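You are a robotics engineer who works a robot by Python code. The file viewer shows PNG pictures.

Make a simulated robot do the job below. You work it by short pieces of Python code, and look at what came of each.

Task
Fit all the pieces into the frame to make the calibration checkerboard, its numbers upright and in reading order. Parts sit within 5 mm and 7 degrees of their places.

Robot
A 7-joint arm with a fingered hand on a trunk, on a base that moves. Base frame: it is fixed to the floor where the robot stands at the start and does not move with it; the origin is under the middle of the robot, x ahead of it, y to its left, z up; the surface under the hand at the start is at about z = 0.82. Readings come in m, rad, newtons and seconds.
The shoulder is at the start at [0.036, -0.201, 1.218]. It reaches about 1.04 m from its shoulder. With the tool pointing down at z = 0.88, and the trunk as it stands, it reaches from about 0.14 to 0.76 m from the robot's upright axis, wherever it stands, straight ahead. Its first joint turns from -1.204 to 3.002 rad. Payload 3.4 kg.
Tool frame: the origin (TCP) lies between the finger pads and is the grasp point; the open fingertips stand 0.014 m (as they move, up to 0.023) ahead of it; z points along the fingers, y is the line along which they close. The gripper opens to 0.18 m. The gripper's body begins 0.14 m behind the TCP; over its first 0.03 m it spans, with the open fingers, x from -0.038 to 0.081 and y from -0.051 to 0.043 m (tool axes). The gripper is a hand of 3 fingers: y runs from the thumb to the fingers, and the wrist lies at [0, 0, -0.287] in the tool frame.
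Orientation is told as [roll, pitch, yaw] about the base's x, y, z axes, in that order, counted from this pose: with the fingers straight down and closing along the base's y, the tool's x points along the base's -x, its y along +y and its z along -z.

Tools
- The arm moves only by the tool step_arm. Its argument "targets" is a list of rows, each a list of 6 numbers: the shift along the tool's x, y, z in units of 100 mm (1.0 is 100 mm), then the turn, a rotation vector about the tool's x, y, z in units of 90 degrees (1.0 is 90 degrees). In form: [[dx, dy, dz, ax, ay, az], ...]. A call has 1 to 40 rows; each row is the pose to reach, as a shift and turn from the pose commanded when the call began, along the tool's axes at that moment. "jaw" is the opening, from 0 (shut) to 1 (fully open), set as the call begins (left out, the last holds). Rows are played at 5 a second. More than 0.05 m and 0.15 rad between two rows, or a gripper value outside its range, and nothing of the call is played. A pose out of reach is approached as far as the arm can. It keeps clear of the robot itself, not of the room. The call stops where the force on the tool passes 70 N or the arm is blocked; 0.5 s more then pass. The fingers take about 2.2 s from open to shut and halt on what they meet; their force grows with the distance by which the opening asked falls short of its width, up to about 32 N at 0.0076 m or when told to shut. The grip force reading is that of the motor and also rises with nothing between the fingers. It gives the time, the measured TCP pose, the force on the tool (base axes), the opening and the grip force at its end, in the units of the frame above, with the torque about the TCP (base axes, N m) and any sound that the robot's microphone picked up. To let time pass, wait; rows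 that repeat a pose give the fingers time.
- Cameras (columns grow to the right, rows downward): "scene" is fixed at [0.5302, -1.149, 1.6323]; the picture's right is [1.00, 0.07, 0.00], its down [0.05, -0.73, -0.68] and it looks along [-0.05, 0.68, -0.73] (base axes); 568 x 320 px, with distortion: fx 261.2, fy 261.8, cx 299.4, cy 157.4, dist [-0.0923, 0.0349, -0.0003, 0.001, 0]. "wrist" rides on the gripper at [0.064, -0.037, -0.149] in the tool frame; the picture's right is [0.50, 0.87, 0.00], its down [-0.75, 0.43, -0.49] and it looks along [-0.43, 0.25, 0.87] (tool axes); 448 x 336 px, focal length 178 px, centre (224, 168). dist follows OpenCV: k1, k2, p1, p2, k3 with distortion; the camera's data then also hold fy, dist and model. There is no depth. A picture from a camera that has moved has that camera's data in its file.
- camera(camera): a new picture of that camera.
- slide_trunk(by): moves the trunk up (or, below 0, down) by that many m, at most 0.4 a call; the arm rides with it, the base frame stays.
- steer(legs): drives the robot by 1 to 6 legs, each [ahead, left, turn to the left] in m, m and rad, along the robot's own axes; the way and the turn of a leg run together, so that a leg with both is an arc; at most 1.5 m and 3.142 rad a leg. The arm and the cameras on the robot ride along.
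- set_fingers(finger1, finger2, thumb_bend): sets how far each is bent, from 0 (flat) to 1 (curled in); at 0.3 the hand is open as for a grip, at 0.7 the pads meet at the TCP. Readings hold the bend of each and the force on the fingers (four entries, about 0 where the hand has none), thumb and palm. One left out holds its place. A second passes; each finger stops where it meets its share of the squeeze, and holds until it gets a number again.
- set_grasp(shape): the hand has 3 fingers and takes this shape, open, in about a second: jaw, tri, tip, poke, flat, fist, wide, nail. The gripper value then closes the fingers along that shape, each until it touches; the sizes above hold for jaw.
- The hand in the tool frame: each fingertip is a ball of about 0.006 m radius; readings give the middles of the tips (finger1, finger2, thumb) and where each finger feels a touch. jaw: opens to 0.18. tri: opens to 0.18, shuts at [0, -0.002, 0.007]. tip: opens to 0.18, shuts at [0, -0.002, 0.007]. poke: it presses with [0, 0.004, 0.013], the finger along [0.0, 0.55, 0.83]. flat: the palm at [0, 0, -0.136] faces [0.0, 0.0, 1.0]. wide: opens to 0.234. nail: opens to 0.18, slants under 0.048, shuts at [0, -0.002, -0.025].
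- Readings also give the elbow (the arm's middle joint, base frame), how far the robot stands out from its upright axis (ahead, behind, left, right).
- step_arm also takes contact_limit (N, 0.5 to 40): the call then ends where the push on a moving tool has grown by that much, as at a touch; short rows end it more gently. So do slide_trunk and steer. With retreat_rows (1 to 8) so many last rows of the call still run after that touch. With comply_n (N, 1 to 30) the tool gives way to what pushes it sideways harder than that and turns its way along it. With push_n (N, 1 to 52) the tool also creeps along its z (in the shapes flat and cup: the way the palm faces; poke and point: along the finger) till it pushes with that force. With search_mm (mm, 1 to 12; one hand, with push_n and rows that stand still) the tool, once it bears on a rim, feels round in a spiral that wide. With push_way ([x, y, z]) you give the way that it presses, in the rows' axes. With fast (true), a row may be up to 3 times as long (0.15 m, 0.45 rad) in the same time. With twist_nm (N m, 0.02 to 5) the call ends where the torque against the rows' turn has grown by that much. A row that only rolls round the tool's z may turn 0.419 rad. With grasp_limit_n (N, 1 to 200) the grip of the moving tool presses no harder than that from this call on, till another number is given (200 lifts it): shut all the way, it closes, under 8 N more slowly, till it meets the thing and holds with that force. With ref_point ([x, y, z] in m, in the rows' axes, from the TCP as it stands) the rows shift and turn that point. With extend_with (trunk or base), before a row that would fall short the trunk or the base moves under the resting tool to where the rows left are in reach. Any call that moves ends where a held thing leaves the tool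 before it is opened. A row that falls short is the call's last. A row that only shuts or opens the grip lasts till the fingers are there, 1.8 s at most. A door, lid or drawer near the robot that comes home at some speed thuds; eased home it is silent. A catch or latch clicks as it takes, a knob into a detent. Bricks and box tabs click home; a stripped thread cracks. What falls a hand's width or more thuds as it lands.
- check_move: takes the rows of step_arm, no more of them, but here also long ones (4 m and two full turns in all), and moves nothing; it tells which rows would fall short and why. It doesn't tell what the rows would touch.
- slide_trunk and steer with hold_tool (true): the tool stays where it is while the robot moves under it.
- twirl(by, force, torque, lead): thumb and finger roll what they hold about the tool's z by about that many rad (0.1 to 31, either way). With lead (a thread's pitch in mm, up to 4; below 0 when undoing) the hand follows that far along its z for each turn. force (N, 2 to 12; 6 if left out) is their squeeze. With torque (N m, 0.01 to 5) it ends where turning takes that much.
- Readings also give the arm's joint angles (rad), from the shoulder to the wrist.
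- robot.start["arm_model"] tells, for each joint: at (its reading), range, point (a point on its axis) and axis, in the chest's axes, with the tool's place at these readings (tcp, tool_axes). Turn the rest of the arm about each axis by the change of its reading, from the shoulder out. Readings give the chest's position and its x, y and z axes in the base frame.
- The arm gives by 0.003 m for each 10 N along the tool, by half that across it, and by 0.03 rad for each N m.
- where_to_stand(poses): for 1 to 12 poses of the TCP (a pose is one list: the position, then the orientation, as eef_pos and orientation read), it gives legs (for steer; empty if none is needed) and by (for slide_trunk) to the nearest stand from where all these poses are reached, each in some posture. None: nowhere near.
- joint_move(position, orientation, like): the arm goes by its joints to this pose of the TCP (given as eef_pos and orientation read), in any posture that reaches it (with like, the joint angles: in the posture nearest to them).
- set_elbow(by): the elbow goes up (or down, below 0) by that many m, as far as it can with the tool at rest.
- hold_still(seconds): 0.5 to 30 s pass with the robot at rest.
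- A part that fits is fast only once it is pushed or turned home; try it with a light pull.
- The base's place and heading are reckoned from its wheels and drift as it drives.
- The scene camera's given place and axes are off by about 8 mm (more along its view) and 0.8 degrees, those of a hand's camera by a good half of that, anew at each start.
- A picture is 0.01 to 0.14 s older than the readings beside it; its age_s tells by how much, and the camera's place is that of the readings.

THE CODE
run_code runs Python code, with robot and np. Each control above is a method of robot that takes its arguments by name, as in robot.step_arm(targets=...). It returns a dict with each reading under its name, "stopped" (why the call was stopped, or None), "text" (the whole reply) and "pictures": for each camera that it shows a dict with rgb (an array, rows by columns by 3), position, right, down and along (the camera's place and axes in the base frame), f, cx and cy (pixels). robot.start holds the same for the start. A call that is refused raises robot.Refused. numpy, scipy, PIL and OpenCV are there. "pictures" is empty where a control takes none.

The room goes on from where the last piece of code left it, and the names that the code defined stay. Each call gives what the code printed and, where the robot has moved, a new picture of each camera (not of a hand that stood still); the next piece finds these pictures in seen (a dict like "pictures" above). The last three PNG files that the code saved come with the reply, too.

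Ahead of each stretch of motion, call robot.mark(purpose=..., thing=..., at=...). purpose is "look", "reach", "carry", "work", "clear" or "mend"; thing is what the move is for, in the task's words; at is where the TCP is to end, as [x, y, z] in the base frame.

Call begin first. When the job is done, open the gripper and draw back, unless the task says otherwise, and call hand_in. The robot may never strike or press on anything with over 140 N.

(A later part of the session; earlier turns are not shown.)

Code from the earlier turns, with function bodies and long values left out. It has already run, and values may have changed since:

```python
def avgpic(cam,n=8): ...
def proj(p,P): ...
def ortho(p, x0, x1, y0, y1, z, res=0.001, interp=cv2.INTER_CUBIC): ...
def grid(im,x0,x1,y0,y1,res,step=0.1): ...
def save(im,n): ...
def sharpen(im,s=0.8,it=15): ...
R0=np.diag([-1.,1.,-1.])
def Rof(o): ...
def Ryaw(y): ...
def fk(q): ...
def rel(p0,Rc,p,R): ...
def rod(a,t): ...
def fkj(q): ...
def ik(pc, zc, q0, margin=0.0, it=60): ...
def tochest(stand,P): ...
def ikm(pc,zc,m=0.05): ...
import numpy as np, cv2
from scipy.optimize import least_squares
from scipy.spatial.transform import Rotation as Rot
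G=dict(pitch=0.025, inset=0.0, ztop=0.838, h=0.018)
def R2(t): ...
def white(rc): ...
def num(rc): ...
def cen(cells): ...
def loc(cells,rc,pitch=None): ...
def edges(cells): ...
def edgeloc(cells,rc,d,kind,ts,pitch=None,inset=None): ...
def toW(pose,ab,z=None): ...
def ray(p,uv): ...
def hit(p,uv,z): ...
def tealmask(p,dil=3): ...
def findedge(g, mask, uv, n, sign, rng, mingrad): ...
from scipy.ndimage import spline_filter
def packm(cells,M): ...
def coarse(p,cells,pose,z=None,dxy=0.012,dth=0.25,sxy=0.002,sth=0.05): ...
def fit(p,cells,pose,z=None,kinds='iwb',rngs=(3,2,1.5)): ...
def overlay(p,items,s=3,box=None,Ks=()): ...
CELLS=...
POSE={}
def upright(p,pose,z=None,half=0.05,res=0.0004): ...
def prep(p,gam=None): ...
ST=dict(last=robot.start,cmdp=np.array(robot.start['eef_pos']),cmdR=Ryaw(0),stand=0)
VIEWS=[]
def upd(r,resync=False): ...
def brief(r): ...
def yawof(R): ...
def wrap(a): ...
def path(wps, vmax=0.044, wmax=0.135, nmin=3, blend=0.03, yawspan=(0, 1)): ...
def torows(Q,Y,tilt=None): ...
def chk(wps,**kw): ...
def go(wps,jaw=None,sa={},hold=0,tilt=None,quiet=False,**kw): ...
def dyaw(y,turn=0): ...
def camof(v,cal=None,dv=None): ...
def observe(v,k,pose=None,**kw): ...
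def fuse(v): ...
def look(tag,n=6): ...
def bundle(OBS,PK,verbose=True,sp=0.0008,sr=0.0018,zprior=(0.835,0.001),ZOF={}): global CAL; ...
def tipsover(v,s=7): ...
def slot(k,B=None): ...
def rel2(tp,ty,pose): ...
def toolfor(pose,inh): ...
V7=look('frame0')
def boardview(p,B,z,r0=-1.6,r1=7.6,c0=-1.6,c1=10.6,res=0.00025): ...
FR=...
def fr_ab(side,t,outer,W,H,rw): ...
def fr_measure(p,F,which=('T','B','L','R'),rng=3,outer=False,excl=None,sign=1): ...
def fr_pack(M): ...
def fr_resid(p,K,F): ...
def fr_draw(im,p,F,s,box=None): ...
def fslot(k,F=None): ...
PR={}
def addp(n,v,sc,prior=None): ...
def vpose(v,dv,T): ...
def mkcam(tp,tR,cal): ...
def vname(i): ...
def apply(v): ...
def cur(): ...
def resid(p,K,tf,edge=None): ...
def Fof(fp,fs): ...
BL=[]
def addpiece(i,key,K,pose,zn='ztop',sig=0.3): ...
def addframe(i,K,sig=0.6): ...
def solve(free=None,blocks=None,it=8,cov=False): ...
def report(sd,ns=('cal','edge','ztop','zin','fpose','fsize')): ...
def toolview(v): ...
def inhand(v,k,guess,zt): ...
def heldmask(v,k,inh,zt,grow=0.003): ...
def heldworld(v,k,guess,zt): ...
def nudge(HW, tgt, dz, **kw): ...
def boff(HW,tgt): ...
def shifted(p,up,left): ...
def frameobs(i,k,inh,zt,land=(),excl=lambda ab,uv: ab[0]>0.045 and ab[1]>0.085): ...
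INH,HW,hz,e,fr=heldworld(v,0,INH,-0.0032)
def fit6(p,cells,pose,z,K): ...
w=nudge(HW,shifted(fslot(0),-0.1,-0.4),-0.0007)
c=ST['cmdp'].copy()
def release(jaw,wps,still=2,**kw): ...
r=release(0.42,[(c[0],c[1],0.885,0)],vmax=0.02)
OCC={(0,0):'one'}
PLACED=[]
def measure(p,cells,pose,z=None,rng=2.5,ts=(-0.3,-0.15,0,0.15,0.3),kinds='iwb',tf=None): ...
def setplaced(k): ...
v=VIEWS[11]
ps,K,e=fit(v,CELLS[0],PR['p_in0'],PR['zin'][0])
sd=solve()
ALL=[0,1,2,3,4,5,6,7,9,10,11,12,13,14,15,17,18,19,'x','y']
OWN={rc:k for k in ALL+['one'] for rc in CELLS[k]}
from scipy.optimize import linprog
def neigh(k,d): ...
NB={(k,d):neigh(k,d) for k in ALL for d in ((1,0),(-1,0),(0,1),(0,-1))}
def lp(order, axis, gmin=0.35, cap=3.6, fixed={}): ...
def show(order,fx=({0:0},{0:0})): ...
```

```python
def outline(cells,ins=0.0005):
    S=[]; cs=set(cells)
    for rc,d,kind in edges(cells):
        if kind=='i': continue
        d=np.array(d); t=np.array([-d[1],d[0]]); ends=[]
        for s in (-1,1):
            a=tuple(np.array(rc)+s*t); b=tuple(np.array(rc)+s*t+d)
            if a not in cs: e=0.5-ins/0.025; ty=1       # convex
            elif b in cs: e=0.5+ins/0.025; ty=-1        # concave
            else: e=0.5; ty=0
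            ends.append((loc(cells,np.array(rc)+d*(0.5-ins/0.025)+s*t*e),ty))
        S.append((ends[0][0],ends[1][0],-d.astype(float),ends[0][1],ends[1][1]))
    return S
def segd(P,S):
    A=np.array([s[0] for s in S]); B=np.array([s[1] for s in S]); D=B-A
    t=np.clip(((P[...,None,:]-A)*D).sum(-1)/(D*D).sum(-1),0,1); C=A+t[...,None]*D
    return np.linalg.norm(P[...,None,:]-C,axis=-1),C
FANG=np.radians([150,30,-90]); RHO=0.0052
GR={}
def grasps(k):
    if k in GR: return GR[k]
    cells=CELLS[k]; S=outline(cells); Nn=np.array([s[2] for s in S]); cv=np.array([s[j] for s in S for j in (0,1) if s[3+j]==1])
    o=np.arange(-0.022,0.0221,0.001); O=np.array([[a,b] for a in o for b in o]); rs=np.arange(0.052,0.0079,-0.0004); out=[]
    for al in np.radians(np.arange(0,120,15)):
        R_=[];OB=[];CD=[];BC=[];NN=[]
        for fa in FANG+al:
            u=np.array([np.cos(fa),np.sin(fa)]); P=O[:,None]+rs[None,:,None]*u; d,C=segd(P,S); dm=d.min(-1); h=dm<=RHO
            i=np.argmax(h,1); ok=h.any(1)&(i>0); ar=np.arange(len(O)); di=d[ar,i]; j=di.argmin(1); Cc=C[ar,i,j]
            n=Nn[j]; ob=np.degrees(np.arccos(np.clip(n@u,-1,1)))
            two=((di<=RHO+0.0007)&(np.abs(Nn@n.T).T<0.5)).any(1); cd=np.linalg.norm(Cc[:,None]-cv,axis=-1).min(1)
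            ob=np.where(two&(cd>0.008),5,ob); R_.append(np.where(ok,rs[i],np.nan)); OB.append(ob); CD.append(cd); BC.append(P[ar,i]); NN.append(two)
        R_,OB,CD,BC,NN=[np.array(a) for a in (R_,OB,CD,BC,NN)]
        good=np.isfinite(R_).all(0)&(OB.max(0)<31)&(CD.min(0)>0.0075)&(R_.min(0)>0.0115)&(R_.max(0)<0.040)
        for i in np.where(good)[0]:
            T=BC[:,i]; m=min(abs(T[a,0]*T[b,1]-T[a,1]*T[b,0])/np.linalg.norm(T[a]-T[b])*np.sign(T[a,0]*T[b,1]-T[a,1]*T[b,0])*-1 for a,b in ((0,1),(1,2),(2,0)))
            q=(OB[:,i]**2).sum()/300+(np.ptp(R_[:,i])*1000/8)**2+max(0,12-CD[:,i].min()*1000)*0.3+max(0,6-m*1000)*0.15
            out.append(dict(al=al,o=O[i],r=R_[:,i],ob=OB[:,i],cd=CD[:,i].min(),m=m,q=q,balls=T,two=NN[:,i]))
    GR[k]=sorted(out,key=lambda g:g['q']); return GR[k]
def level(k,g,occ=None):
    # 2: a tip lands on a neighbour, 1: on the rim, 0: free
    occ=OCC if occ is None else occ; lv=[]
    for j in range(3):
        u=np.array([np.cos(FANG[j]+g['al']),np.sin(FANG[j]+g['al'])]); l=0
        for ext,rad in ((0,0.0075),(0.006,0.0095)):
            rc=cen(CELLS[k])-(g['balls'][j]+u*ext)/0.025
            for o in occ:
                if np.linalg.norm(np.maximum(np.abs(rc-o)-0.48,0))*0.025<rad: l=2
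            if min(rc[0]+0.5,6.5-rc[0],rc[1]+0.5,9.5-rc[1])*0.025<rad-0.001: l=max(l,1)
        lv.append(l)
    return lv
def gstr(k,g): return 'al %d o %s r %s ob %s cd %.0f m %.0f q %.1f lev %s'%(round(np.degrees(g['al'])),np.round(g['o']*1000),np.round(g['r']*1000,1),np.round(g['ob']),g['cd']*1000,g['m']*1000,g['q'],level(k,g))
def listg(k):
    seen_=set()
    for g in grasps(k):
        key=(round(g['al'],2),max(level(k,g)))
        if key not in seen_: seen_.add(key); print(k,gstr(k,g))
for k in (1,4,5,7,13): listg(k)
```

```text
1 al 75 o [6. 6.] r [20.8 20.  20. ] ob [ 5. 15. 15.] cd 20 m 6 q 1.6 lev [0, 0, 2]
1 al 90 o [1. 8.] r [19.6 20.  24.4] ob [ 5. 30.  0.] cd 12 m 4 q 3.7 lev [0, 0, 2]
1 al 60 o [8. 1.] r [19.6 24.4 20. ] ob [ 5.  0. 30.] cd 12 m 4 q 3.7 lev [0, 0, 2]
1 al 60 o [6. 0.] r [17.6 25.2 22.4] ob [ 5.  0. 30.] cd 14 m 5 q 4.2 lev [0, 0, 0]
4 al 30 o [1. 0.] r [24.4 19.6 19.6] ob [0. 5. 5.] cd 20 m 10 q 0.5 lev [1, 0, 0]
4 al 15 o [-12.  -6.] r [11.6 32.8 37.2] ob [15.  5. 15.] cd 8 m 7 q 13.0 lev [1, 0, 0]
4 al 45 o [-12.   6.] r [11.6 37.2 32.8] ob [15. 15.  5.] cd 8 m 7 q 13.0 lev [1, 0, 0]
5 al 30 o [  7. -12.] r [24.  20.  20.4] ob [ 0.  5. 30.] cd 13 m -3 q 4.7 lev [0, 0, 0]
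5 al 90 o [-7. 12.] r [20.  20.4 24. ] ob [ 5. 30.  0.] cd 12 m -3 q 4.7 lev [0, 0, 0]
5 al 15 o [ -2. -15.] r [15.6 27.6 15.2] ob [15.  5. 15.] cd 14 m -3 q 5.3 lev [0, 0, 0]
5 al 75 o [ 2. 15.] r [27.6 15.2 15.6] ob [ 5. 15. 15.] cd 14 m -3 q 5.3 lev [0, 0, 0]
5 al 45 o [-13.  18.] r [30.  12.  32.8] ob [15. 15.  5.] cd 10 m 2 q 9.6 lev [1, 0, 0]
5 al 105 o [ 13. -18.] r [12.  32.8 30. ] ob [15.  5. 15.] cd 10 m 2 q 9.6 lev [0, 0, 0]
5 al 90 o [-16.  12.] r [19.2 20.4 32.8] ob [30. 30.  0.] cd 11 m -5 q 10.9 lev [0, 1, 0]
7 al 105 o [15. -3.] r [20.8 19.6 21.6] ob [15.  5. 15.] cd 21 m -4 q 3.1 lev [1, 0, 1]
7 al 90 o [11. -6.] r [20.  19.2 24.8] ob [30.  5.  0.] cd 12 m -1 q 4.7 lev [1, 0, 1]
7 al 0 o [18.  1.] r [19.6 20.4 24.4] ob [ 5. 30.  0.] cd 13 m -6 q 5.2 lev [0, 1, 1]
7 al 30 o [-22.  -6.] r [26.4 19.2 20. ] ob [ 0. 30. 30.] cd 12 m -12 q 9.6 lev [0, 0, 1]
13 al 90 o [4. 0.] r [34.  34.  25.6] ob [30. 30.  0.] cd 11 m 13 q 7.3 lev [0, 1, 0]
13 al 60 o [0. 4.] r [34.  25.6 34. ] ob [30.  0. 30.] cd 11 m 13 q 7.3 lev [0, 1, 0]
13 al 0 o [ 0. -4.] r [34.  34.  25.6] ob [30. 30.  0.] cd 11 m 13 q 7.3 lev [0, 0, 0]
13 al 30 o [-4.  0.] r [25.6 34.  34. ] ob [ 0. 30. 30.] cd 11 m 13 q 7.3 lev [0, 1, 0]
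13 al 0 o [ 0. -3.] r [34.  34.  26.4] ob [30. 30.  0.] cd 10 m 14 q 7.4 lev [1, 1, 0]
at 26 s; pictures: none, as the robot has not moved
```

```python
import time
LINK=np.zeros((336,448),np.uint8)
cv2.fillPoly(LINK,[np.array([(55,126),(138,132),(137,336),(35,336)]),np.array([(300,132),(372,124),(385,336),(298,336)]),np.array([(100,300),(330,300),(330,336),(100,336)])],1)
def prep(p,gam=None):
    if 'g' not in p:
        g=p['rgb'].astype(np.float64).mean(2); wl=np.percentile(g,99.8)
        g=(np.maximum(g,0)/wl)**2.2; p['g0']=g; p['g']=spline_filter(g,3); p['wl']=1.0
        m=cv2.morphologyEx(tealmask(p,2).astype(np.uint8),cv2.MORPH_CLOSE,np.ones((7,7),np.uint8))>0
        p['mask']=m|(LINK>0) if g.shape==LINK.shape else m
    return p
TABLE={}
for k in (1,2,3,4,5,6,7,9,10,11): TABLE[k]='p_%s'%k
def tpose(k): return PR[TABLE[k]] if k in TABLE else POSE[k]
def visible(v,k,pose,z,maxd=0.42):
    c=toW(pose,np.zeros(2),z); d=c-v['position']
    if d@v['along']<0.05 or np.linalg.norm(d)>maxd: return False
    uv=proj(v,toW(pose,loc(CELLS[k],np.array(CELLS[k])),z)); ok=[(4<a<443 and 4<b<331 and not v['mask'][int(b),int(a)]) for a,b in uv]
    return sum(ok)>=min(2,len(ok))
def snap(tag,held=None,want=None,glob=False,verbose=True):
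    v=look(tag); i=len(VIEWS)-1; apply(v); prep(v); v['mask0']=v['mask'].copy(); n0=len(BL); zin=PR['zin'][0]; free=[vname(i)]
    if held is not None:
        k=held; ps,K,e,fr=inhand(v,k,HOLD['inh'],HOLD['zt'])
        if K is None or e>0.3:
            u=toolview(v); ps,K,e,fr=inhand(v,k,coarse(u,CELLS[k],HOLD['inh'],HOLD['zt'],0.006,0.15)[0],HOLD['zt'])
        HOLD['inh']=ps; HOLD['e']=e; HOLD['K']=K; HOLD['x6'],HOLD['e6']=fit6(toolview(v),CELLS[k],ps,HOLD['zt'],K)
        v['mask']=v['mask']|heldmask(v,k,ps,HOLD['zt'],0.002); v['hold']=dict(HOLD)
    if 'T%d'%v['stand'] in NEWSTAND: free.append('T%d'%v['stand'])
    used=[]
    for k in list(TABLE):
        if k==held or not visible(v,k,tpose(k),G['ztop']): continue
        c,sc=coarse(v,CELLS[k],tpose(k),None,0.008,0.06,0.002,0.03); ps,K,e=fit(v,CELLS[k],c)
        if K is not None and e<0.3 and len(K['uv'])>=22 and sc>0.12:
            addpiece(i,TABLE[k][2:],K,ps); free.append(TABLE[k]); used.append(k)
        elif verbose: print('  poor fit',k,round(e,2),round(sc,2),None if K is None else len(K['uv']))
    for k in ['one']+PLACED:
        n='p_one' if k=='one' else 'p_in%s'%k
        if k==held: continue
        p0_=PR[n] if n in PR else fslot(k)
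        if not visible(v,k,p0_,zin,0.36): continue
        ps,K,e=fit(v,CELLS[k],p0_,zin,rngs=(3.5,2,1.5))
        if K is not None and e<0.3 and len(K['uv'])>=10:
            addpiece(i,n[2:],K,ps,'zin'); free.append(n); used.append(n[2:])
        elif verbose: print('  poor fit',n,round(e,2))
    if np.linalg.norm(v['position'][:2]-FR['pose'][:2])<0.25:
        occ=np.array(list(OCC))
        def excl(ab,uv):
            rc=np.array([3,4.5])-ab/0.025; return np.abs(occ-rc).max(1).min()<0.95
        M=fr_measure(v,FR,rng=3,excl=excl)
        if len(M)>8: v['KF']=fr_pack(M); addframe(i,v['KF']); used.append('frame%d'%len(M))
    sd=solve() if glob else solve(free=set(free))
    if verbose: print('  view',i,tag,'saw',used,'dv',np.round(PR[vname(i)]*1000,1),'real-cmd',np.round((v['P']-v['cmdp'])*1000,1),np.round(Rot.from_matrix(v['R']@v['cmdR'].T).as_rotvec()*1000,1))
    v['sd']=sd; return v
NEWSTAND=set(); HOLD={}
def gfor(k,al,lev=None,o=None):
    for g in grasps(k):
        if abs(np.degrees(g['al'])-al)<1 and (lev is None or max(level(k,g))<=lev) and (o is None or np.allclose(g['o']*1000,o,atol=0.1)): return g
def turned(g,kk):
    h=dict(g); h['psi']=g['al']+kk*2*np.pi/3; ix=[(j-kk)%3 for j in range(3)]; h['rr']=g['r'][ix]; return h
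def tool_at(pose,g): return np.r_[pose[:2]+R2(pose[2])@g['o'],pose[2]+g['psi']]
def jaw_of(r): return float(np.clip((r-0.0065)/0.0892,0,1))
def bend_of(r): return float(0.3+(0.0957-r)/0.223)
def bias(): v=VIEWS[-1]; return v['cmdp']-v['P']
def approach(k,g,name,turn=0,zt=0.892,zh=0.863,extra=0.009,via=(),pre=(),still=0,purpose='reach'):
    t=tool_at(tpose(k),g); b=bias(); c=ST['cmdp']; x,y=t[:2]+b[:2]
    robot.mark(purpose=purpose,thing=name,at=[t[0],t[1],0.838])
    wps=list(pre)+[tuple(p) for p in via]+[(x,y,zt),(x,y,zh,dyaw(t[2],turn))]
    r=go(wps,jaw=jaw_of(g['rr'].max()+extra),blend=0.03,yawspan=(0,0.95))
    v=snap('hover%s'%k); show_rel(k,g); return v
def show_rel(k,g):
    t=tool_at(tpose(k),g); P,y=cur(); print('  tool off grasp pose mm',np.round((P[:2]-t[:2])*1000,1),'deg',round(np.degrees(wrap(y-t[2])),1),'z',round(P[2],4))
g=turned(gfor(1,60,0),-1); print(gstr(1,g),g['rr'])
t0=time.time(); v=approach(1,g,'piece with 12'); print(time.time()-t0)
```

```text
al 60 o [6. 0.] r [17.6 25.2 22.4] ob [ 5.  0. 30.] cd 14 m 5 q 4.2 lev [0, 0, 0] [0.0252 0.0224 0.0176]
t 29.7 stop None pos [0.7022, 0.3469, 0.8651] ori [-0.001, 0.0, -2.274] F [-0.2, 0.5, 0.1] open 0.056 grip 0.1
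   q [1.386, 0.127, -1.405, 1.361, 1.311, -1.648, 1.902] ff [0.0, 0.1, 0.0, 0.0, 0.0, 0.1] tips [[0.0301, 0.0161, 0.0067], [-0.0299, 0.0176, 0.007], [0.0002, -0.0334, 0.0075]] base [0.0676, 0.2735, -0.002] chest [0.0892, 0.2683, 1.2199]
   rows 19 err mm [4.4 1.9 2.1] yaw err -0.0092
  view 12 hover1 saw [1, 2] dv [ 0.9 -0.8 -0.4 -0.1 -1.2  1. ] real-cmd [5.6 0.4 2. ] [ 1.4  0.6 -6.1]
  tool off grasp pose mm [ 6.4 -1.2] deg -0.5 z 0.865
4.643198728561401
at 30 s; pictures: scene, wrist
```

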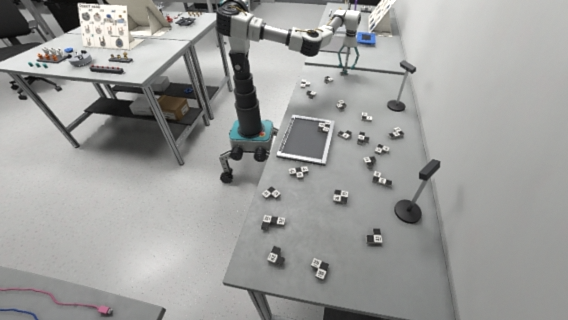

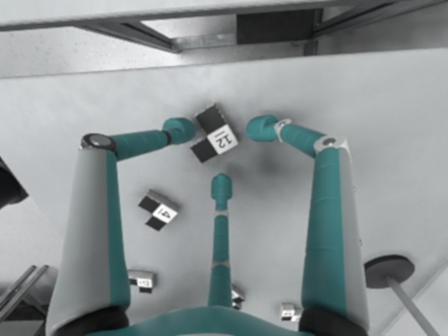

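```python
ST['cmdR']=Ryaw(yawof(ST['cmdR'])-0.008); ST['cmdp']=VIEWS[-1]['P'].copy(); VIEWS[-1]['cmdp']=ST['cmdp'].copy()
def go(wps,jaw=None,sa={},hold=0,still=0,quiet=False,**kw):
    Q,Y=path(wps,**kw); rows,R=torows(Q,Y); rows=[[0.]*6]*still+rows+[rows[-1]]*hold
    c=robot.check_move(targets=rows)['text'].split('\n')[0]
    if 'every row is in reach' not in c: raise RuntimeError(c)
    a=dict(targets=rows,**sa)
    if jaw is not None: a['jaw']=float(jaw)
    b=ST['cmdp']-np.array(ST['last']['eef_pos']); p0_=ST['cmdp'].copy(); y0=yawof(ST['cmdR'])
    r=robot.step_arm(**a); ST['last']=r; ST['cmdp']=Q[-1].copy(); ST['cmdR']=R
    if r['stopped']:
        s=np.linspace(0,len(Q),400); QQ=np.stack([np.interp(s,np.arange(len(Q)+1),np.r_[p0_[j],Q[:,j]]) for j in range(3)],1)
        i=np.argmin(np.linalg.norm(QQ-np.array(r['eef_pos'])-b*[1,1,0],axis=1)); ST['cmdp']=QQ[i]; ST['cmdR']=Ryaw(np.interp(s[i],np.arange(len(Q)+1),np.r_[y0,Y]))
    if not quiet: print('t',r['time_s'],'rows',len(rows),'stop',r['stopped'] and r['stopped'][:70],'pos',r['eef_pos'],'ori',r['orientation'],'F',r['ft_force'],'ff',r['finger forces'],'q',r['joint angles'],r.get('sound',''))
    return r
def descend(k,g,zg=0.838):
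    t=tool_at(tpose(k),g); P,y=cur(); c=ST['cmdp']; d=t[:2]-P[:2]; z=c[2]+zg-P[2]
    wps=[(c[0]+d[0],c[1]+d[1],z+0.012),(c[0]+d[0],c[1]+d[1],z,wrap(t[2]-y))] if np.linalg.norm(d)>0.002 else [(c[0]+d[0],c[1]+d[1],z,wrap(t[2]-y))]
    r=go(wps,vmax=0.012,blend=0.008,yawspan=(0,0.6)); v=snap('down%s'%k); show_rel(k,g); return v
def grab(k,g,over=0.0038):
    P,y=cur(); ps=tpose(k); HOLD.clear(); HOLD.update(k=k,inh=rel2(P,y,ps),zt=G['ztop']-P[2]-0.0003)
    b=[bend_of(r-over) for r in g['rr']]
    r=robot.set_fingers(finger1=b[0],finger2=b[1],thumb_bend=b[2]); ST['last']=r; TABLE.pop(k,None)
    print('grip',r['finger forces'],'tips',r['fingertips'],'touch',r.get('touch'),'r',np.round(np.linalg.norm(np.array(r['fingertips'])[:,:2],axis=1)*1000,1),'plan',g['rr']*1000)
    i0=HOLD['inh'].copy(); v=snap('grip%s'%k,held=k); hold_report(i0); return v
def hold_report(i0=None):
    x=HOLD['x6']; print('  in hand',np.round(HOLD['inh'][:2]*1000,2),round(np.degrees(HOLD['inh'][2]),2),'e',round(HOLD['e'],3),'| 6dof',np.round(x[[0,1,3]]*1000,2),np.round(np.degrees(x[[2,4,5]]),2),round(HOLD['e6'],3),'zt',round(HOLD['zt']*1000,1),'n',len(HOLD['K']['uv']),'' if i0 is None else 'moved %s'%np.round(np.r_[(HOLD['inh']-i0)[:2]*1000,np.degrees((HOLD['inh']-i0)[2])],1))
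def zoom(v,n='b.png',box=(135,315,80,220),s=7): save(cv2.resize(v['rgb'][box[2]:box[3],box[0]:box[1]],None,fx=s,fy=s,interpolation=cv2.INTER_CUBIC),n)
v=descend(1,g)
t=tool_at(tpose(1),g)
if np.linalg.norm(cur()[0][:2]-t[:2])<0.003: v=grab(1,g)
zoom(v)
```

```text
t 30.9 rows 4 stop None pos [0.6943, 0.3463, 0.8383] ori [-0.004, 0.005, -2.261] F [-0.5, -0.1, -0.4] ff [0.1, 0.1, 0.0, 0.1, 0.1, 0.1] q [1.353, 0.138, -1.44, 1.381, 1.288, -1.606, 1.908] 
  view 13 down1 saw [1, 2] dv [ 0.8 -0.1 -0.2 -0.4 -0.8 -0.8] real-cmd [-1.4 -1.  -0.3] [ 4.5 -1.9  2.8]
  tool off grasp pose mm [-1.4 -1. ] deg 0.0 z 0.8377
grip [1.4, 2.1, 0.0, 0.0, 3.7, 0.0] tips [[0.0208, 0.0128, 0.0077], [-0.0179, 0.0119, 0.0088], [0.0, -0.0166, 0.0077]] touch [[0.0159, 0.01, 0.0078], [-0.0146, 0.0087, 0.0084], [-0.0003, -0.0135, 0.0085]] r [24.4 21.5 16.6] plan [25.2 22.4 17.6]
  view 14 grip1 saw [2] dv [ 0.9  0.3 -0.  -1.  -0.1 -0.2] real-cmd [-1.4 -0.4 -0.3] [ 4.1 -1.1  3.4]
  in hand [-1.19 -4.94] 51.65 e 0.16 | 6dof [-1.55 -5.01 -2.27] [51.45  0.32 -1.27] 0.122 zt -3.1 n 32 moved [ 3.5 -0.2 -8.3]
at 32 s; pictures: scene, wrist, b.png
```

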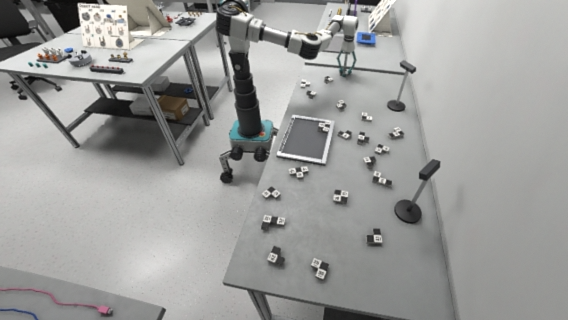

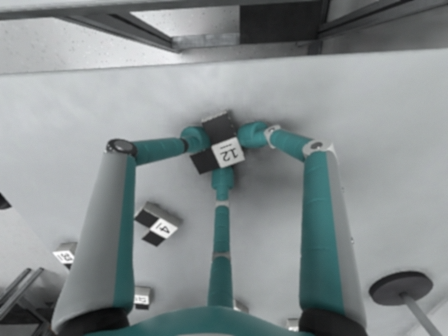

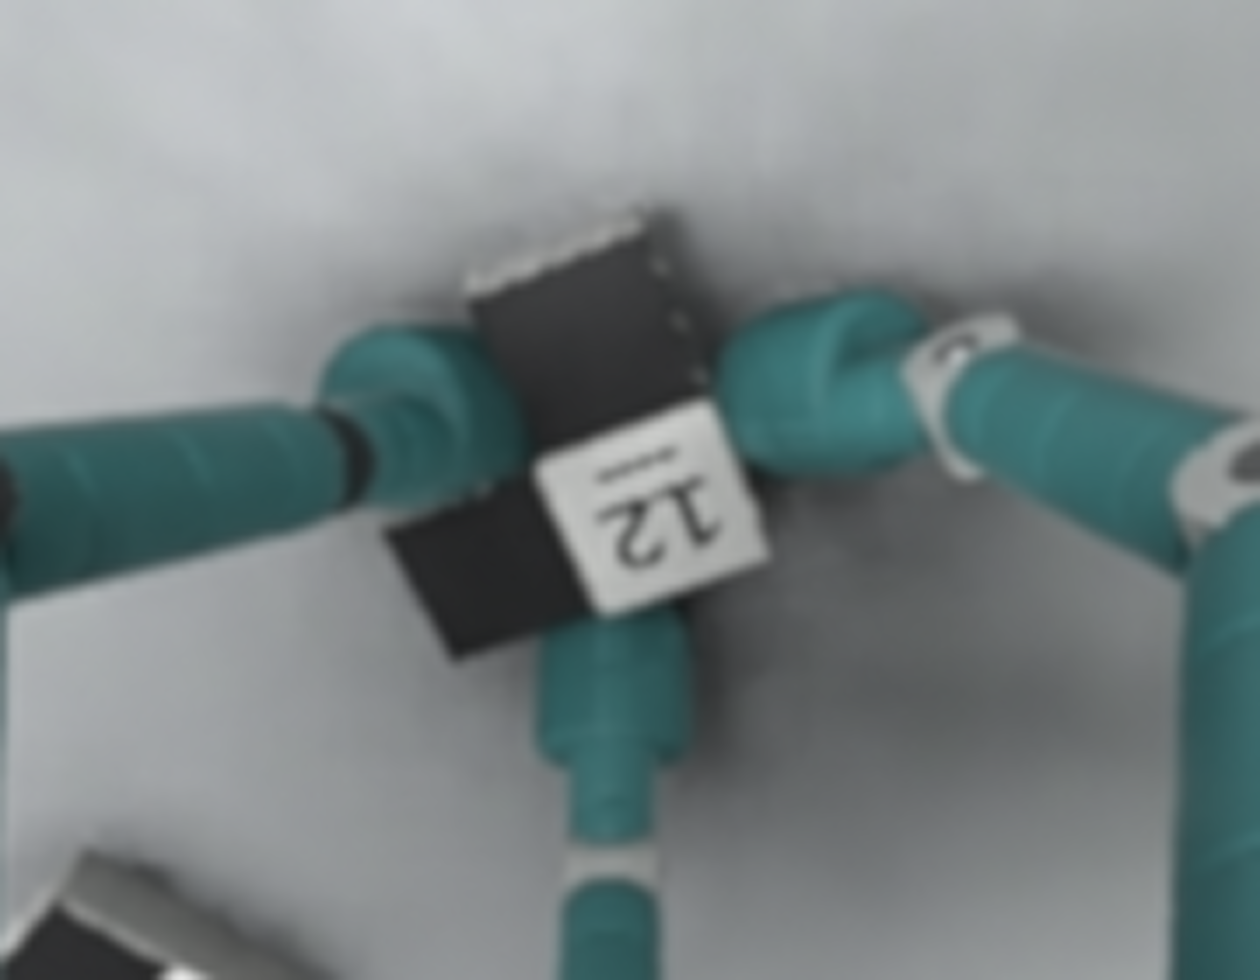

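```python
def squeeze(k,r_,lim=None):
    a=dict(targets=[[0.]*6],jaw=jaw_of(r_))
    if lim: a['grasp_limit_n']=lim
    r=robot.step_arm(**a); ST['last']=r; TABLE.pop(k,None)
    print('t',r['time_s'],'grip',r['grip_force'],r['finger forces'],'open',r['opening'],'tips',r['fingertips'],'touch',r.get('touch'),'r',np.round(np.linalg.norm(np.array(r['fingertips'])[:,:2],axis=1)*1000,1),'F',r['ft_force'])
    i0=HOLD['inh'].copy(); v=snap('grip%s'%k,held=k); hold_report(i0); return v
v=squeeze(1,0.0135,12); zoom(v)
```

```text
t 33.0 grip 11.5 [11.3, 11.2, 0.1, 0.1, 14.0, 0.1] open 0.0263 tips [[0.0197, 0.0124, 0.0072], [-0.0168, 0.0123, 0.007], [0.0003, -0.0164, 0.0063]] touch [[0.0158, 0.01, 0.0073], [-0.0145, 0.0085, 0.0069], [-0.0002, -0.0132, 0.0073]] r [23.3 20.8 16.4] F [0.1, -0.5, 0.7]
  view 15 grip1 saw [2] dv [ 0.8  0.2 -0.1 -0.7 -0.2 -0.1] real-cmd [-1.4 -0.6 -0.5] [ 4.4 -1.3  3.4]
  in hand [-0.37 -4.63] 50.63 e 0.229 | 6dof [-1.19 -4.74 -1.36] [ 5.019e+01  2.000e-02 -1.970e+00] 0.128 zt -3.1 n 30 moved [ 0.8  0.3 -1. ]
at 33 s; pictures: scene, wrist, b.png
```

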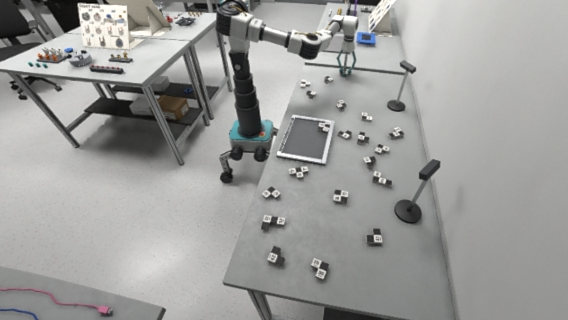

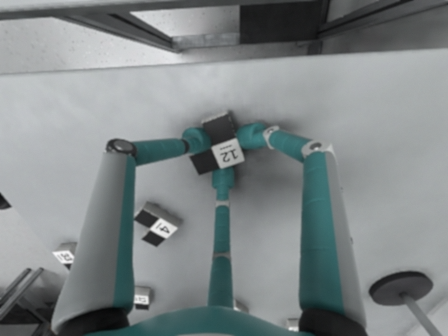

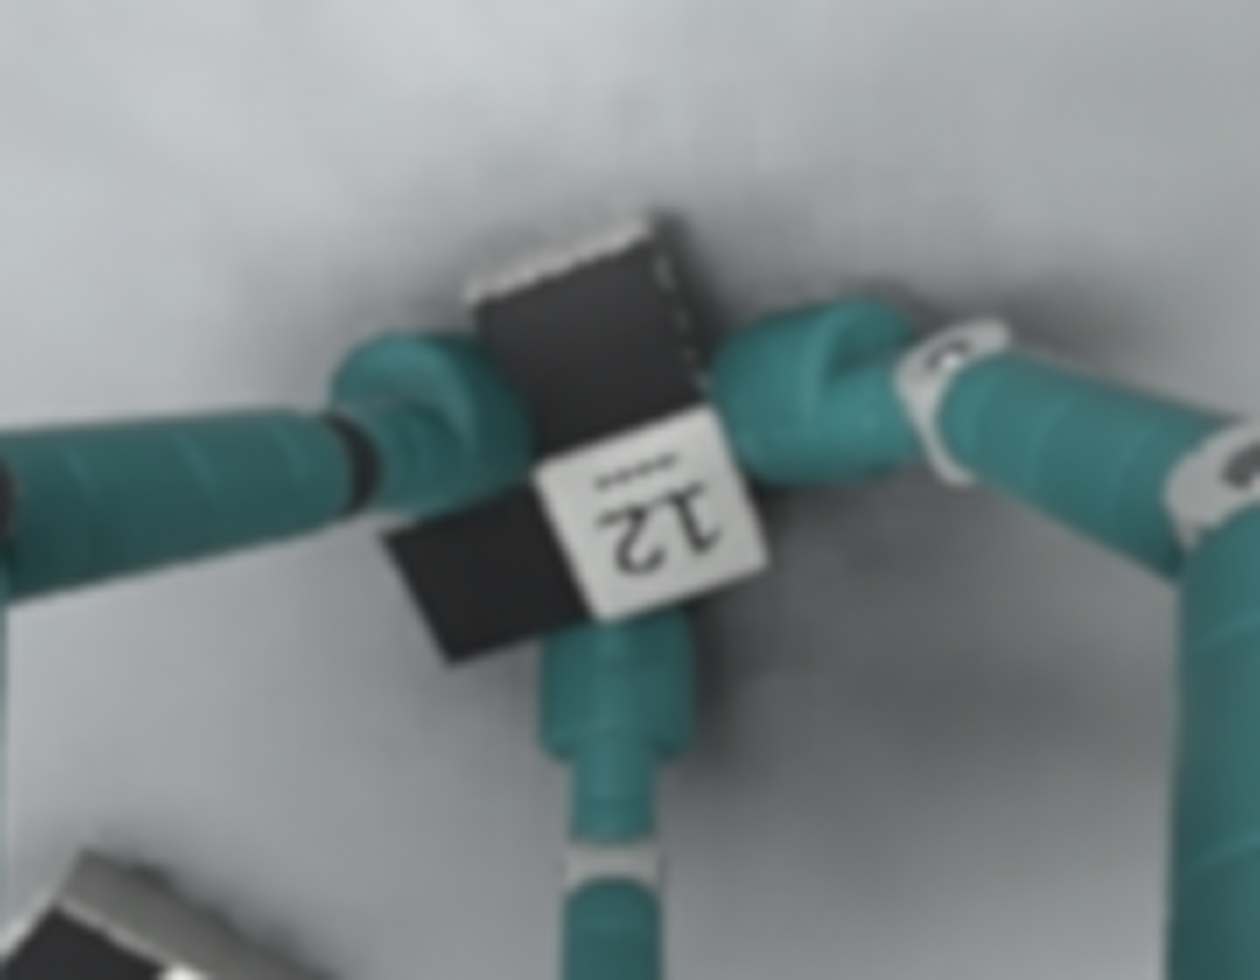

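```python
def fithand(v,k,guess,zt,sz=0.0008,stilt=0.02):
    # 6-dof pose of the held piece in the tool frame from edges and the fingers' touches
    u=toolview(v); u['mask']=v['mask0']; S=outline(CELLS[k]); Nn=np.array([s[2] for s in S])
    tc=[np.array(t)*[-1,1,-1] for t in (v['read'].get('touch') or []) if t is not None and not isinstance(t,str)]
    x=np.r_[guess,zt,0,0]
    def tf(x):
        R=Rot.from_euler('zyx',[x[2],x[4],x[5]]).as_matrix(); return R,np.r_[x[:2],x[3]]
    for rng in (2.5,1.5):
        R,t=tf(x); M=measure(u,CELLS[k],None,None,rng,ts=(-0.36,-0.24,-0.12,0,0.12,0.24,0.36),tf=lambda ab:t+np.c_[ab,np.zeros(len(ab))]@R.T); K=packm(CELLS[k],M)
        cons=[]
        for p in tc:
            q=R.T@(p-t); d,C=segd(q[:2],S); j=d.argmin()
            if d[j]<0.002 and not ((d<0.006)&(np.abs(Nn@Nn[j])<0.5)).any(): cons.append((p,S[j][0],Nn[j]))
        def f(x):
            R,t=tf(x); r=resid(u,K,lambda ab:t+np.c_[ab,np.zeros(len(ab))]@R.T)/0.3
            return np.r_[r,[((R.T@(p-t))[:2]-a)@n/0.0004 for p,a,n in cons],(x[3]-zt)/sz,x[4]/stilt,x[5]/stilt]
        s=least_squares(f,x,loss='soft_l1',f_scale=1.0,x_scale=[1e-3,1e-3,0.03,1e-3,0.03,0.03]); x=s.x
    return x,np.round(s.fun[len(K['uv']):-3]*0.4,2),float(np.sqrt(np.mean(s.fun[:len(K['uv'])]**2))*0.3)
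def heldpose(v,depth=0.012,verbose=True):
    k=HOLD['k']; x,tr,e=fithand(v,k,HOLD['inh'],HOLD['zt']); HOLD['x']=x
    Rt=v['R']@R0.T; R=Rt@Rot.from_euler('zyx',[x[2],x[4],x[5]]).as_matrix(); top=v['P']+Rt@np.r_[x[:2],x[3]]; c=top-R[:,2]*depth
    cs=np.array([s[0] for s in outline(CELLS[k])]); zb=top[2]+(np.c_[cs,np.full(len(cs),-0.015)]@R.T)[:,2]
    HW=np.r_[c[:2],np.arctan2(R[1,0]-R[0,1],R[0,0]+R[1,1])]; tips=v['P'][2]-v['tips'][:,2]-0.007
    HOLD.update(HW=HW,zb=zb.min(),zbmax=zb.max(),ztip=tips)
    if verbose: print('  held',np.round(x[[0,1,3]]*1000,2),np.round(np.degrees(x[[2,4,5]]),2).tolist(),'touch res',tr,'e',round(e,2),'| off slot (up,left,deg)',boff(HW,fslot(k)),'bottom over tops',np.round((np.array([zb.min(),zb.max()])-PR['zin'][0])*1000,1),'tips',np.round((tips-PR['zin'][0])*1000,1))
    return HW
def carry(k,tgt,name,turn=0,zt=0.892,gap=0.012,via=(),ys=(0.06,0.95),still=0,jaw=None,sa={}):
    t=toolfor(tgt,HOLD['inh']); c=ST['cmdp']; b=bias(); x,y=t[:2]+b[:2]; zh=PR['zin'][0]+gap+0.015-HOLD['zt']
    robot.mark(purpose='carry',thing=name,at=[t[0],t[1],0.859])
    r=go([(c[0],c[1],zt)]+[tuple(p) for p in via]+[(x,y,zt),(x,y,zh,dyaw(t[2],turn))],blend=0.035,yawspan=ys,still=still,jaw=jaw,sa=sa)
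    v=snap('carry%s'%k,held=k); heldpose(v); return v
HOLD['zt']=-0.002
heldpose(VIEWS[-1])
v=carry(1,shifted(fslot(1),-2,0),'piece with 12')
save(overlay(v,[],3),'a.png')
b=(0.3,1.0,-0.95,-0.1)
save(grid(ortho(v,*b,0.835,0.0006),*b,0.0006),'wo.png')
```

```text
held [-1.11 -4.73 -1.61] [50.12, -0.15, -1.43] touch res [ 0.48 -0.08] e 0.12 | off slot (up,left,deg) [ 79.32 586.31 -70.13] bottom over tops [-23.7 -22.3] tips [-20.6 -20.4 -19.7]
t 37.1 rows 18 stop None pos [0.5202, -0.2135, 0.8697] ori [0.002, 0.003, -1.048] F [0.0, 0.1, 0.0] ff [10.6, 11.3, 0.0, 0.0, 15.9, 0.0] q [1.225, 1.475, -1.311, 2.035, 1.473, -1.468, 0.035] 
  view 16 carry1 saw [5, 9, 10, 11, 'one', 'in0', 'frame122'] dv [ 0.7 -0.9  0.5  0.1 -0.5  0.2] real-cmd [-0.9 -1.3 -2.5] [ 2.5 -1.1 -2. ]
  held [-0.98 -5.15 -2.11] [50.51, 0.07, -0.48] touch res [ 0.03 -0.01] e 0.12 | off slot (up,left,deg) [-2.34 -0.47 -0.24] bottom over tops [9.3 9.6] tips [12.3 12.6 13.2]
at 37 s; pictures: scene, wrist, a.png, wo.png
```

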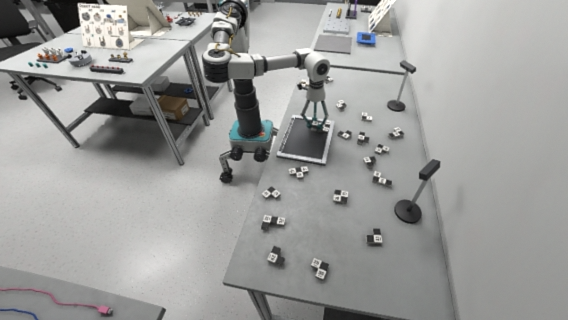

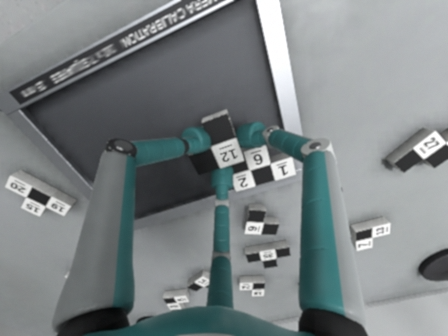

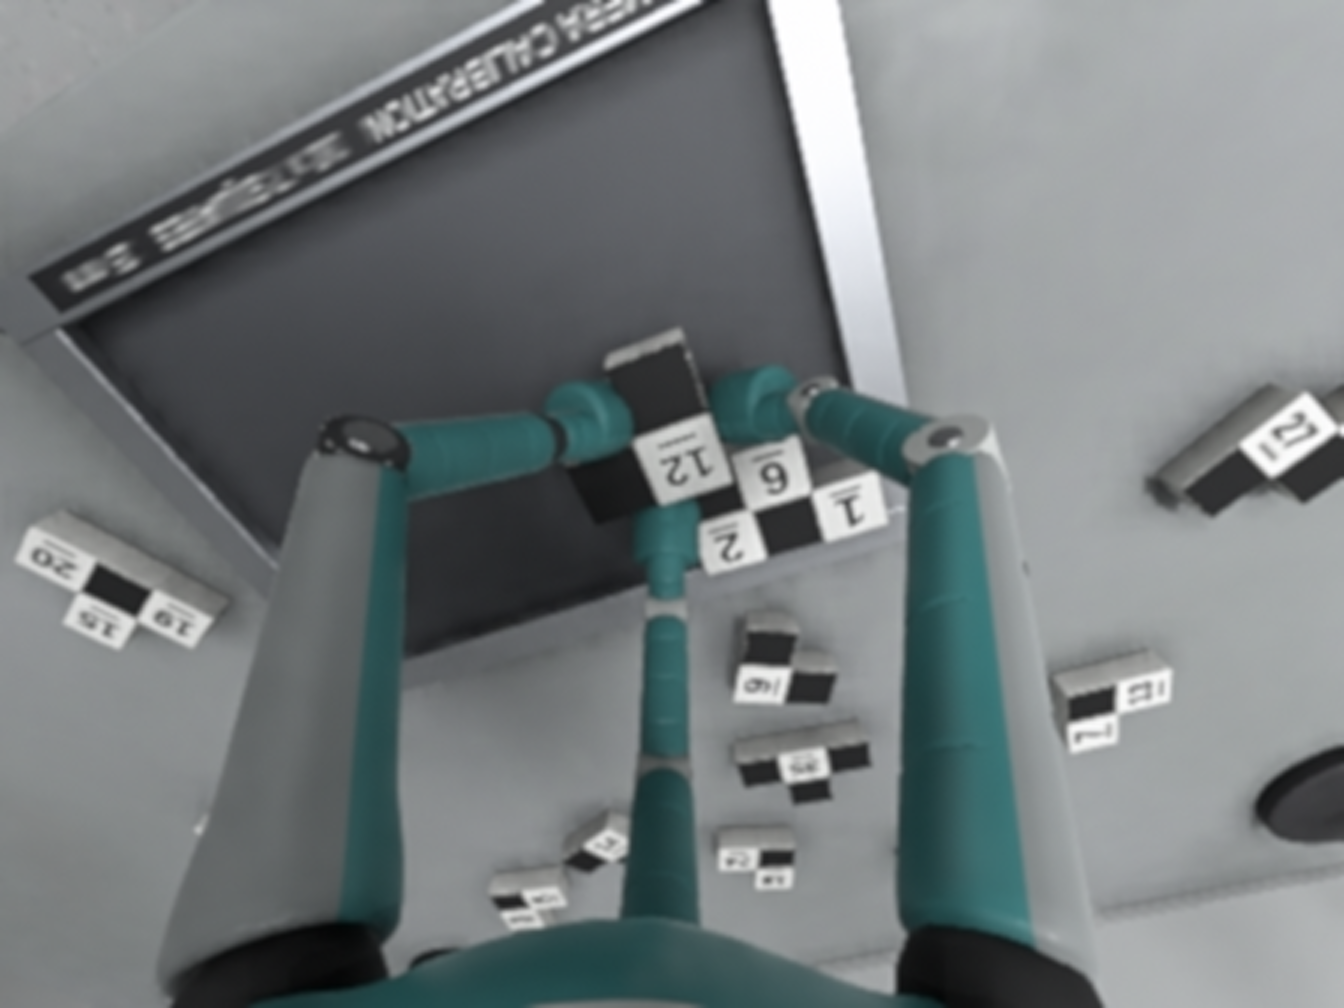

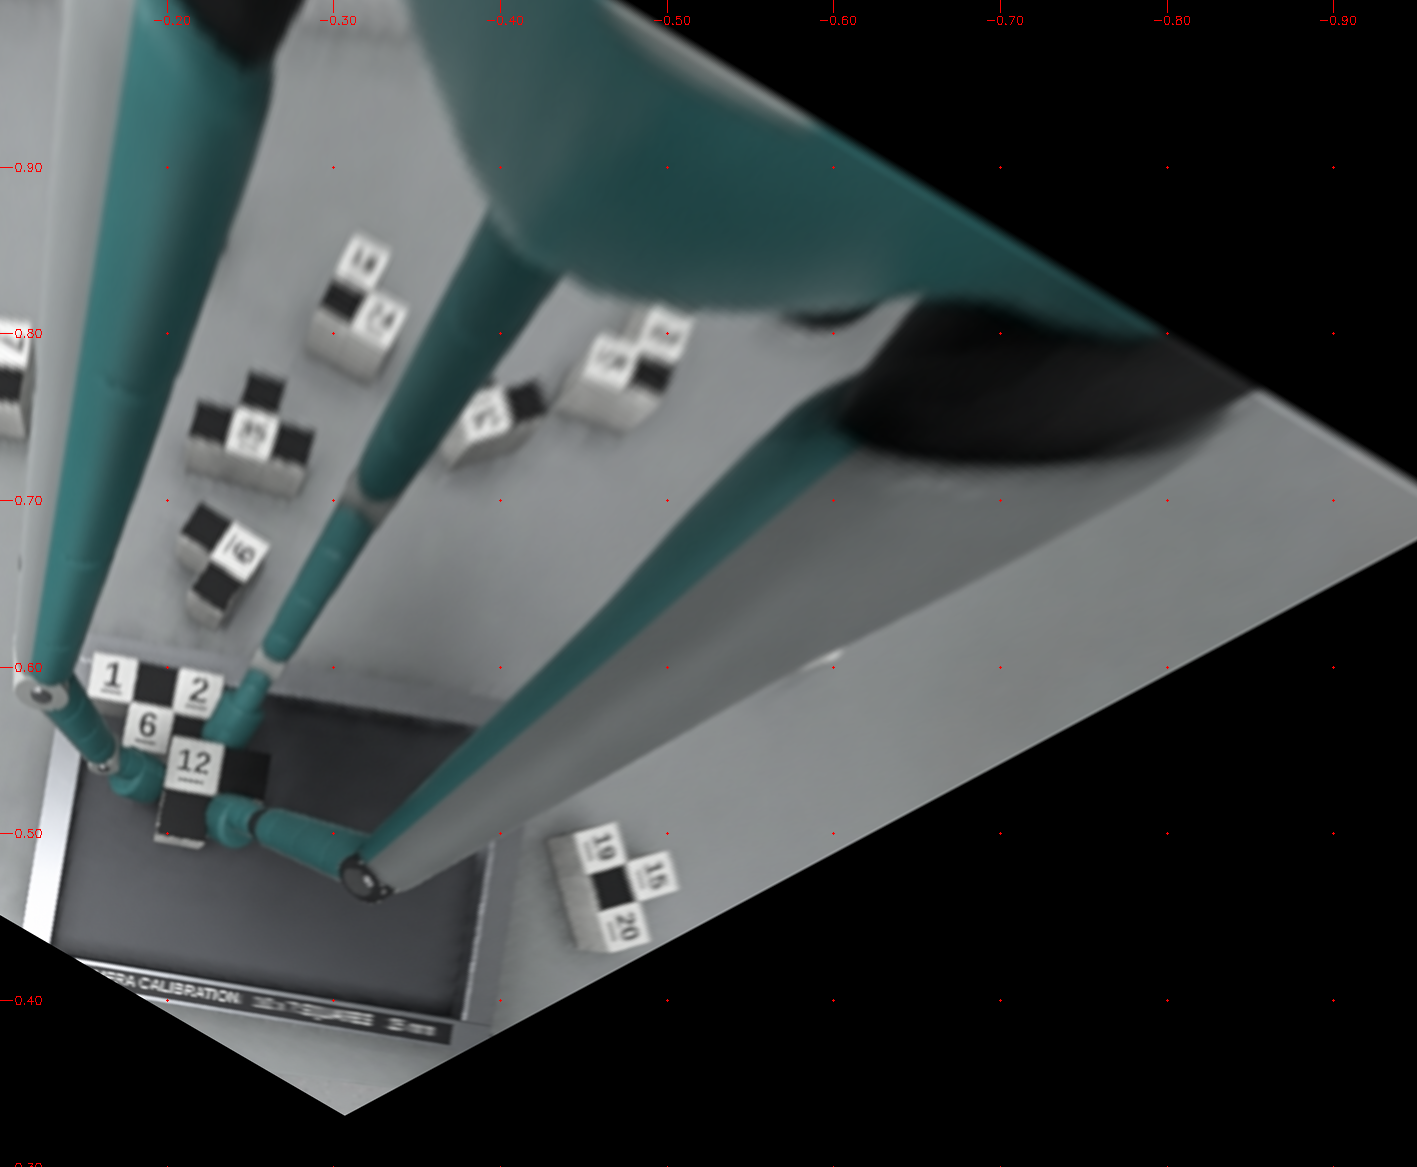

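```python
CELLS[8]=CELLS['x']; CELLS[16]=CELLS['y']
def register(v,k,guess,dth=0.3,dxy=0.012):
    ps,K,e,sc=observe(v,k,guess,dth=dth,dxy=dxy); i=[j for j,u in enumerate(VIEWS) if u is v][0]
    print('reg',k,np.round(ps[:2],4),round(np.degrees(ps[2]),1),round(e,2),round(sc,2),None if K is None else len(K['uv'])); addpiece(i,k,K,ps); TABLE[k]='p_%s'%k
register(v,8,(0.822,-0.314,np.radians(-35))); register(v,15,(0.47,-0.475,np.radians(-75))); register(V7,12,POSE[12],0.05,0.004)
t0=time.time(); sd=solve(); print(time.time()-t0); report(sd); print(boff(PR['p_in0'],fslot(0)),boff(PR['p_one'],fslot('one')))
HW=heldpose(v)
dz=-(HOLD['ztip'][1]-PR['zin'][0]-0.0009)
w1=nudge(HW,shifted(fslot(1),-1.5,0),dz); w2=nudge(HW,shifted(fslot(1),2.4,0),dz)
robot.mark(purpose='work',thing='piece with 12',at=list(w2[:3]))
r=go([w1[:3],w2],vmax=0.003,blend=0.001,sa=dict(contact_limit=3.5),yawspan=(0,0.5))
v=snap('push1',held=1); HW=heldpose(v); zoom(v)
```

```text
reg 8 [ 0.824 -0.317] -28.6 0.2 0.26 49
reg 15 [ 0.4694 -0.4734] -74.1 0.15 0.26 47
reg 12 [ 0.7955 -0.4909] -108.9 0.15 0.25 44
1.0261478424072266
cal [-0.65, 3.31, -6.63, -1.15, 1.07, 2.32, -0.55] +- [0.4, 0.32, 0.71, 1.0, 1.01, 1.15, 1.89]
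edge [0.45, 0.39, 284.41, -135.11, 356.31] +- [0.06, 0.07, 35.62, 39.9, 13.23]
ztop [834.95] +- [0.59]
zin [843.94] +- [0.62]
fpose [494.56, -266.28, -160.19] +- [0.52, 1.48, 1.36]
fsize [251.73, 176.74, 835.07, 17.27, 0.11] +- [2.94, 0.47, 0.78, 0.15, 2.87]
[-0.05  0.3  -1.73] [ 0.61 -0.04  0.11]
  held [-1.12 -4.94 -2.1 ] [50.53, 0.04, -0.54] touch res [-0.2  -0.09] e 0.12 | off slot (up,left,deg) [-2.35 -0.46 -0.33] bottom over tops [9.1 9.6] tips [12.3 12.6 13.2]
t 39.0 rows 8 stop None pos [0.525, -0.2137, 0.8602] ori [0.002, 0.002, -1.038] F [-0.6, -0.5, 1.4] ff [10.0, 13.5, 0.1, 0.0, 16.4, 0.0] q [1.208, 1.461, -1.318, 2.014, 1.459, -1.447, 0.023] 
  poor fit 5 0.37 0.23 30
  view 17 push1 saw [9, 10, 11, 15, 'one', 'in0', 'frame118'] dv [-0.  -1.  -0.7 -1.3  0.6 -1.7] real-cmd [-2.2 -1.4 -2.3] [ 0.8 -0.3  0.2]
  held [-1.13 -5.41 -2.2 ] [50.36, -0.05, -0.25] touch res [0.34 0.31] e 0.13 | off slot (up,left,deg) [ 1.2  -0.73 -0.01] bottom over tops [-2.3 -2.1] tips [0.9 1.1 1.8]
at 39 s; pictures: scene, wrist, b.png
```

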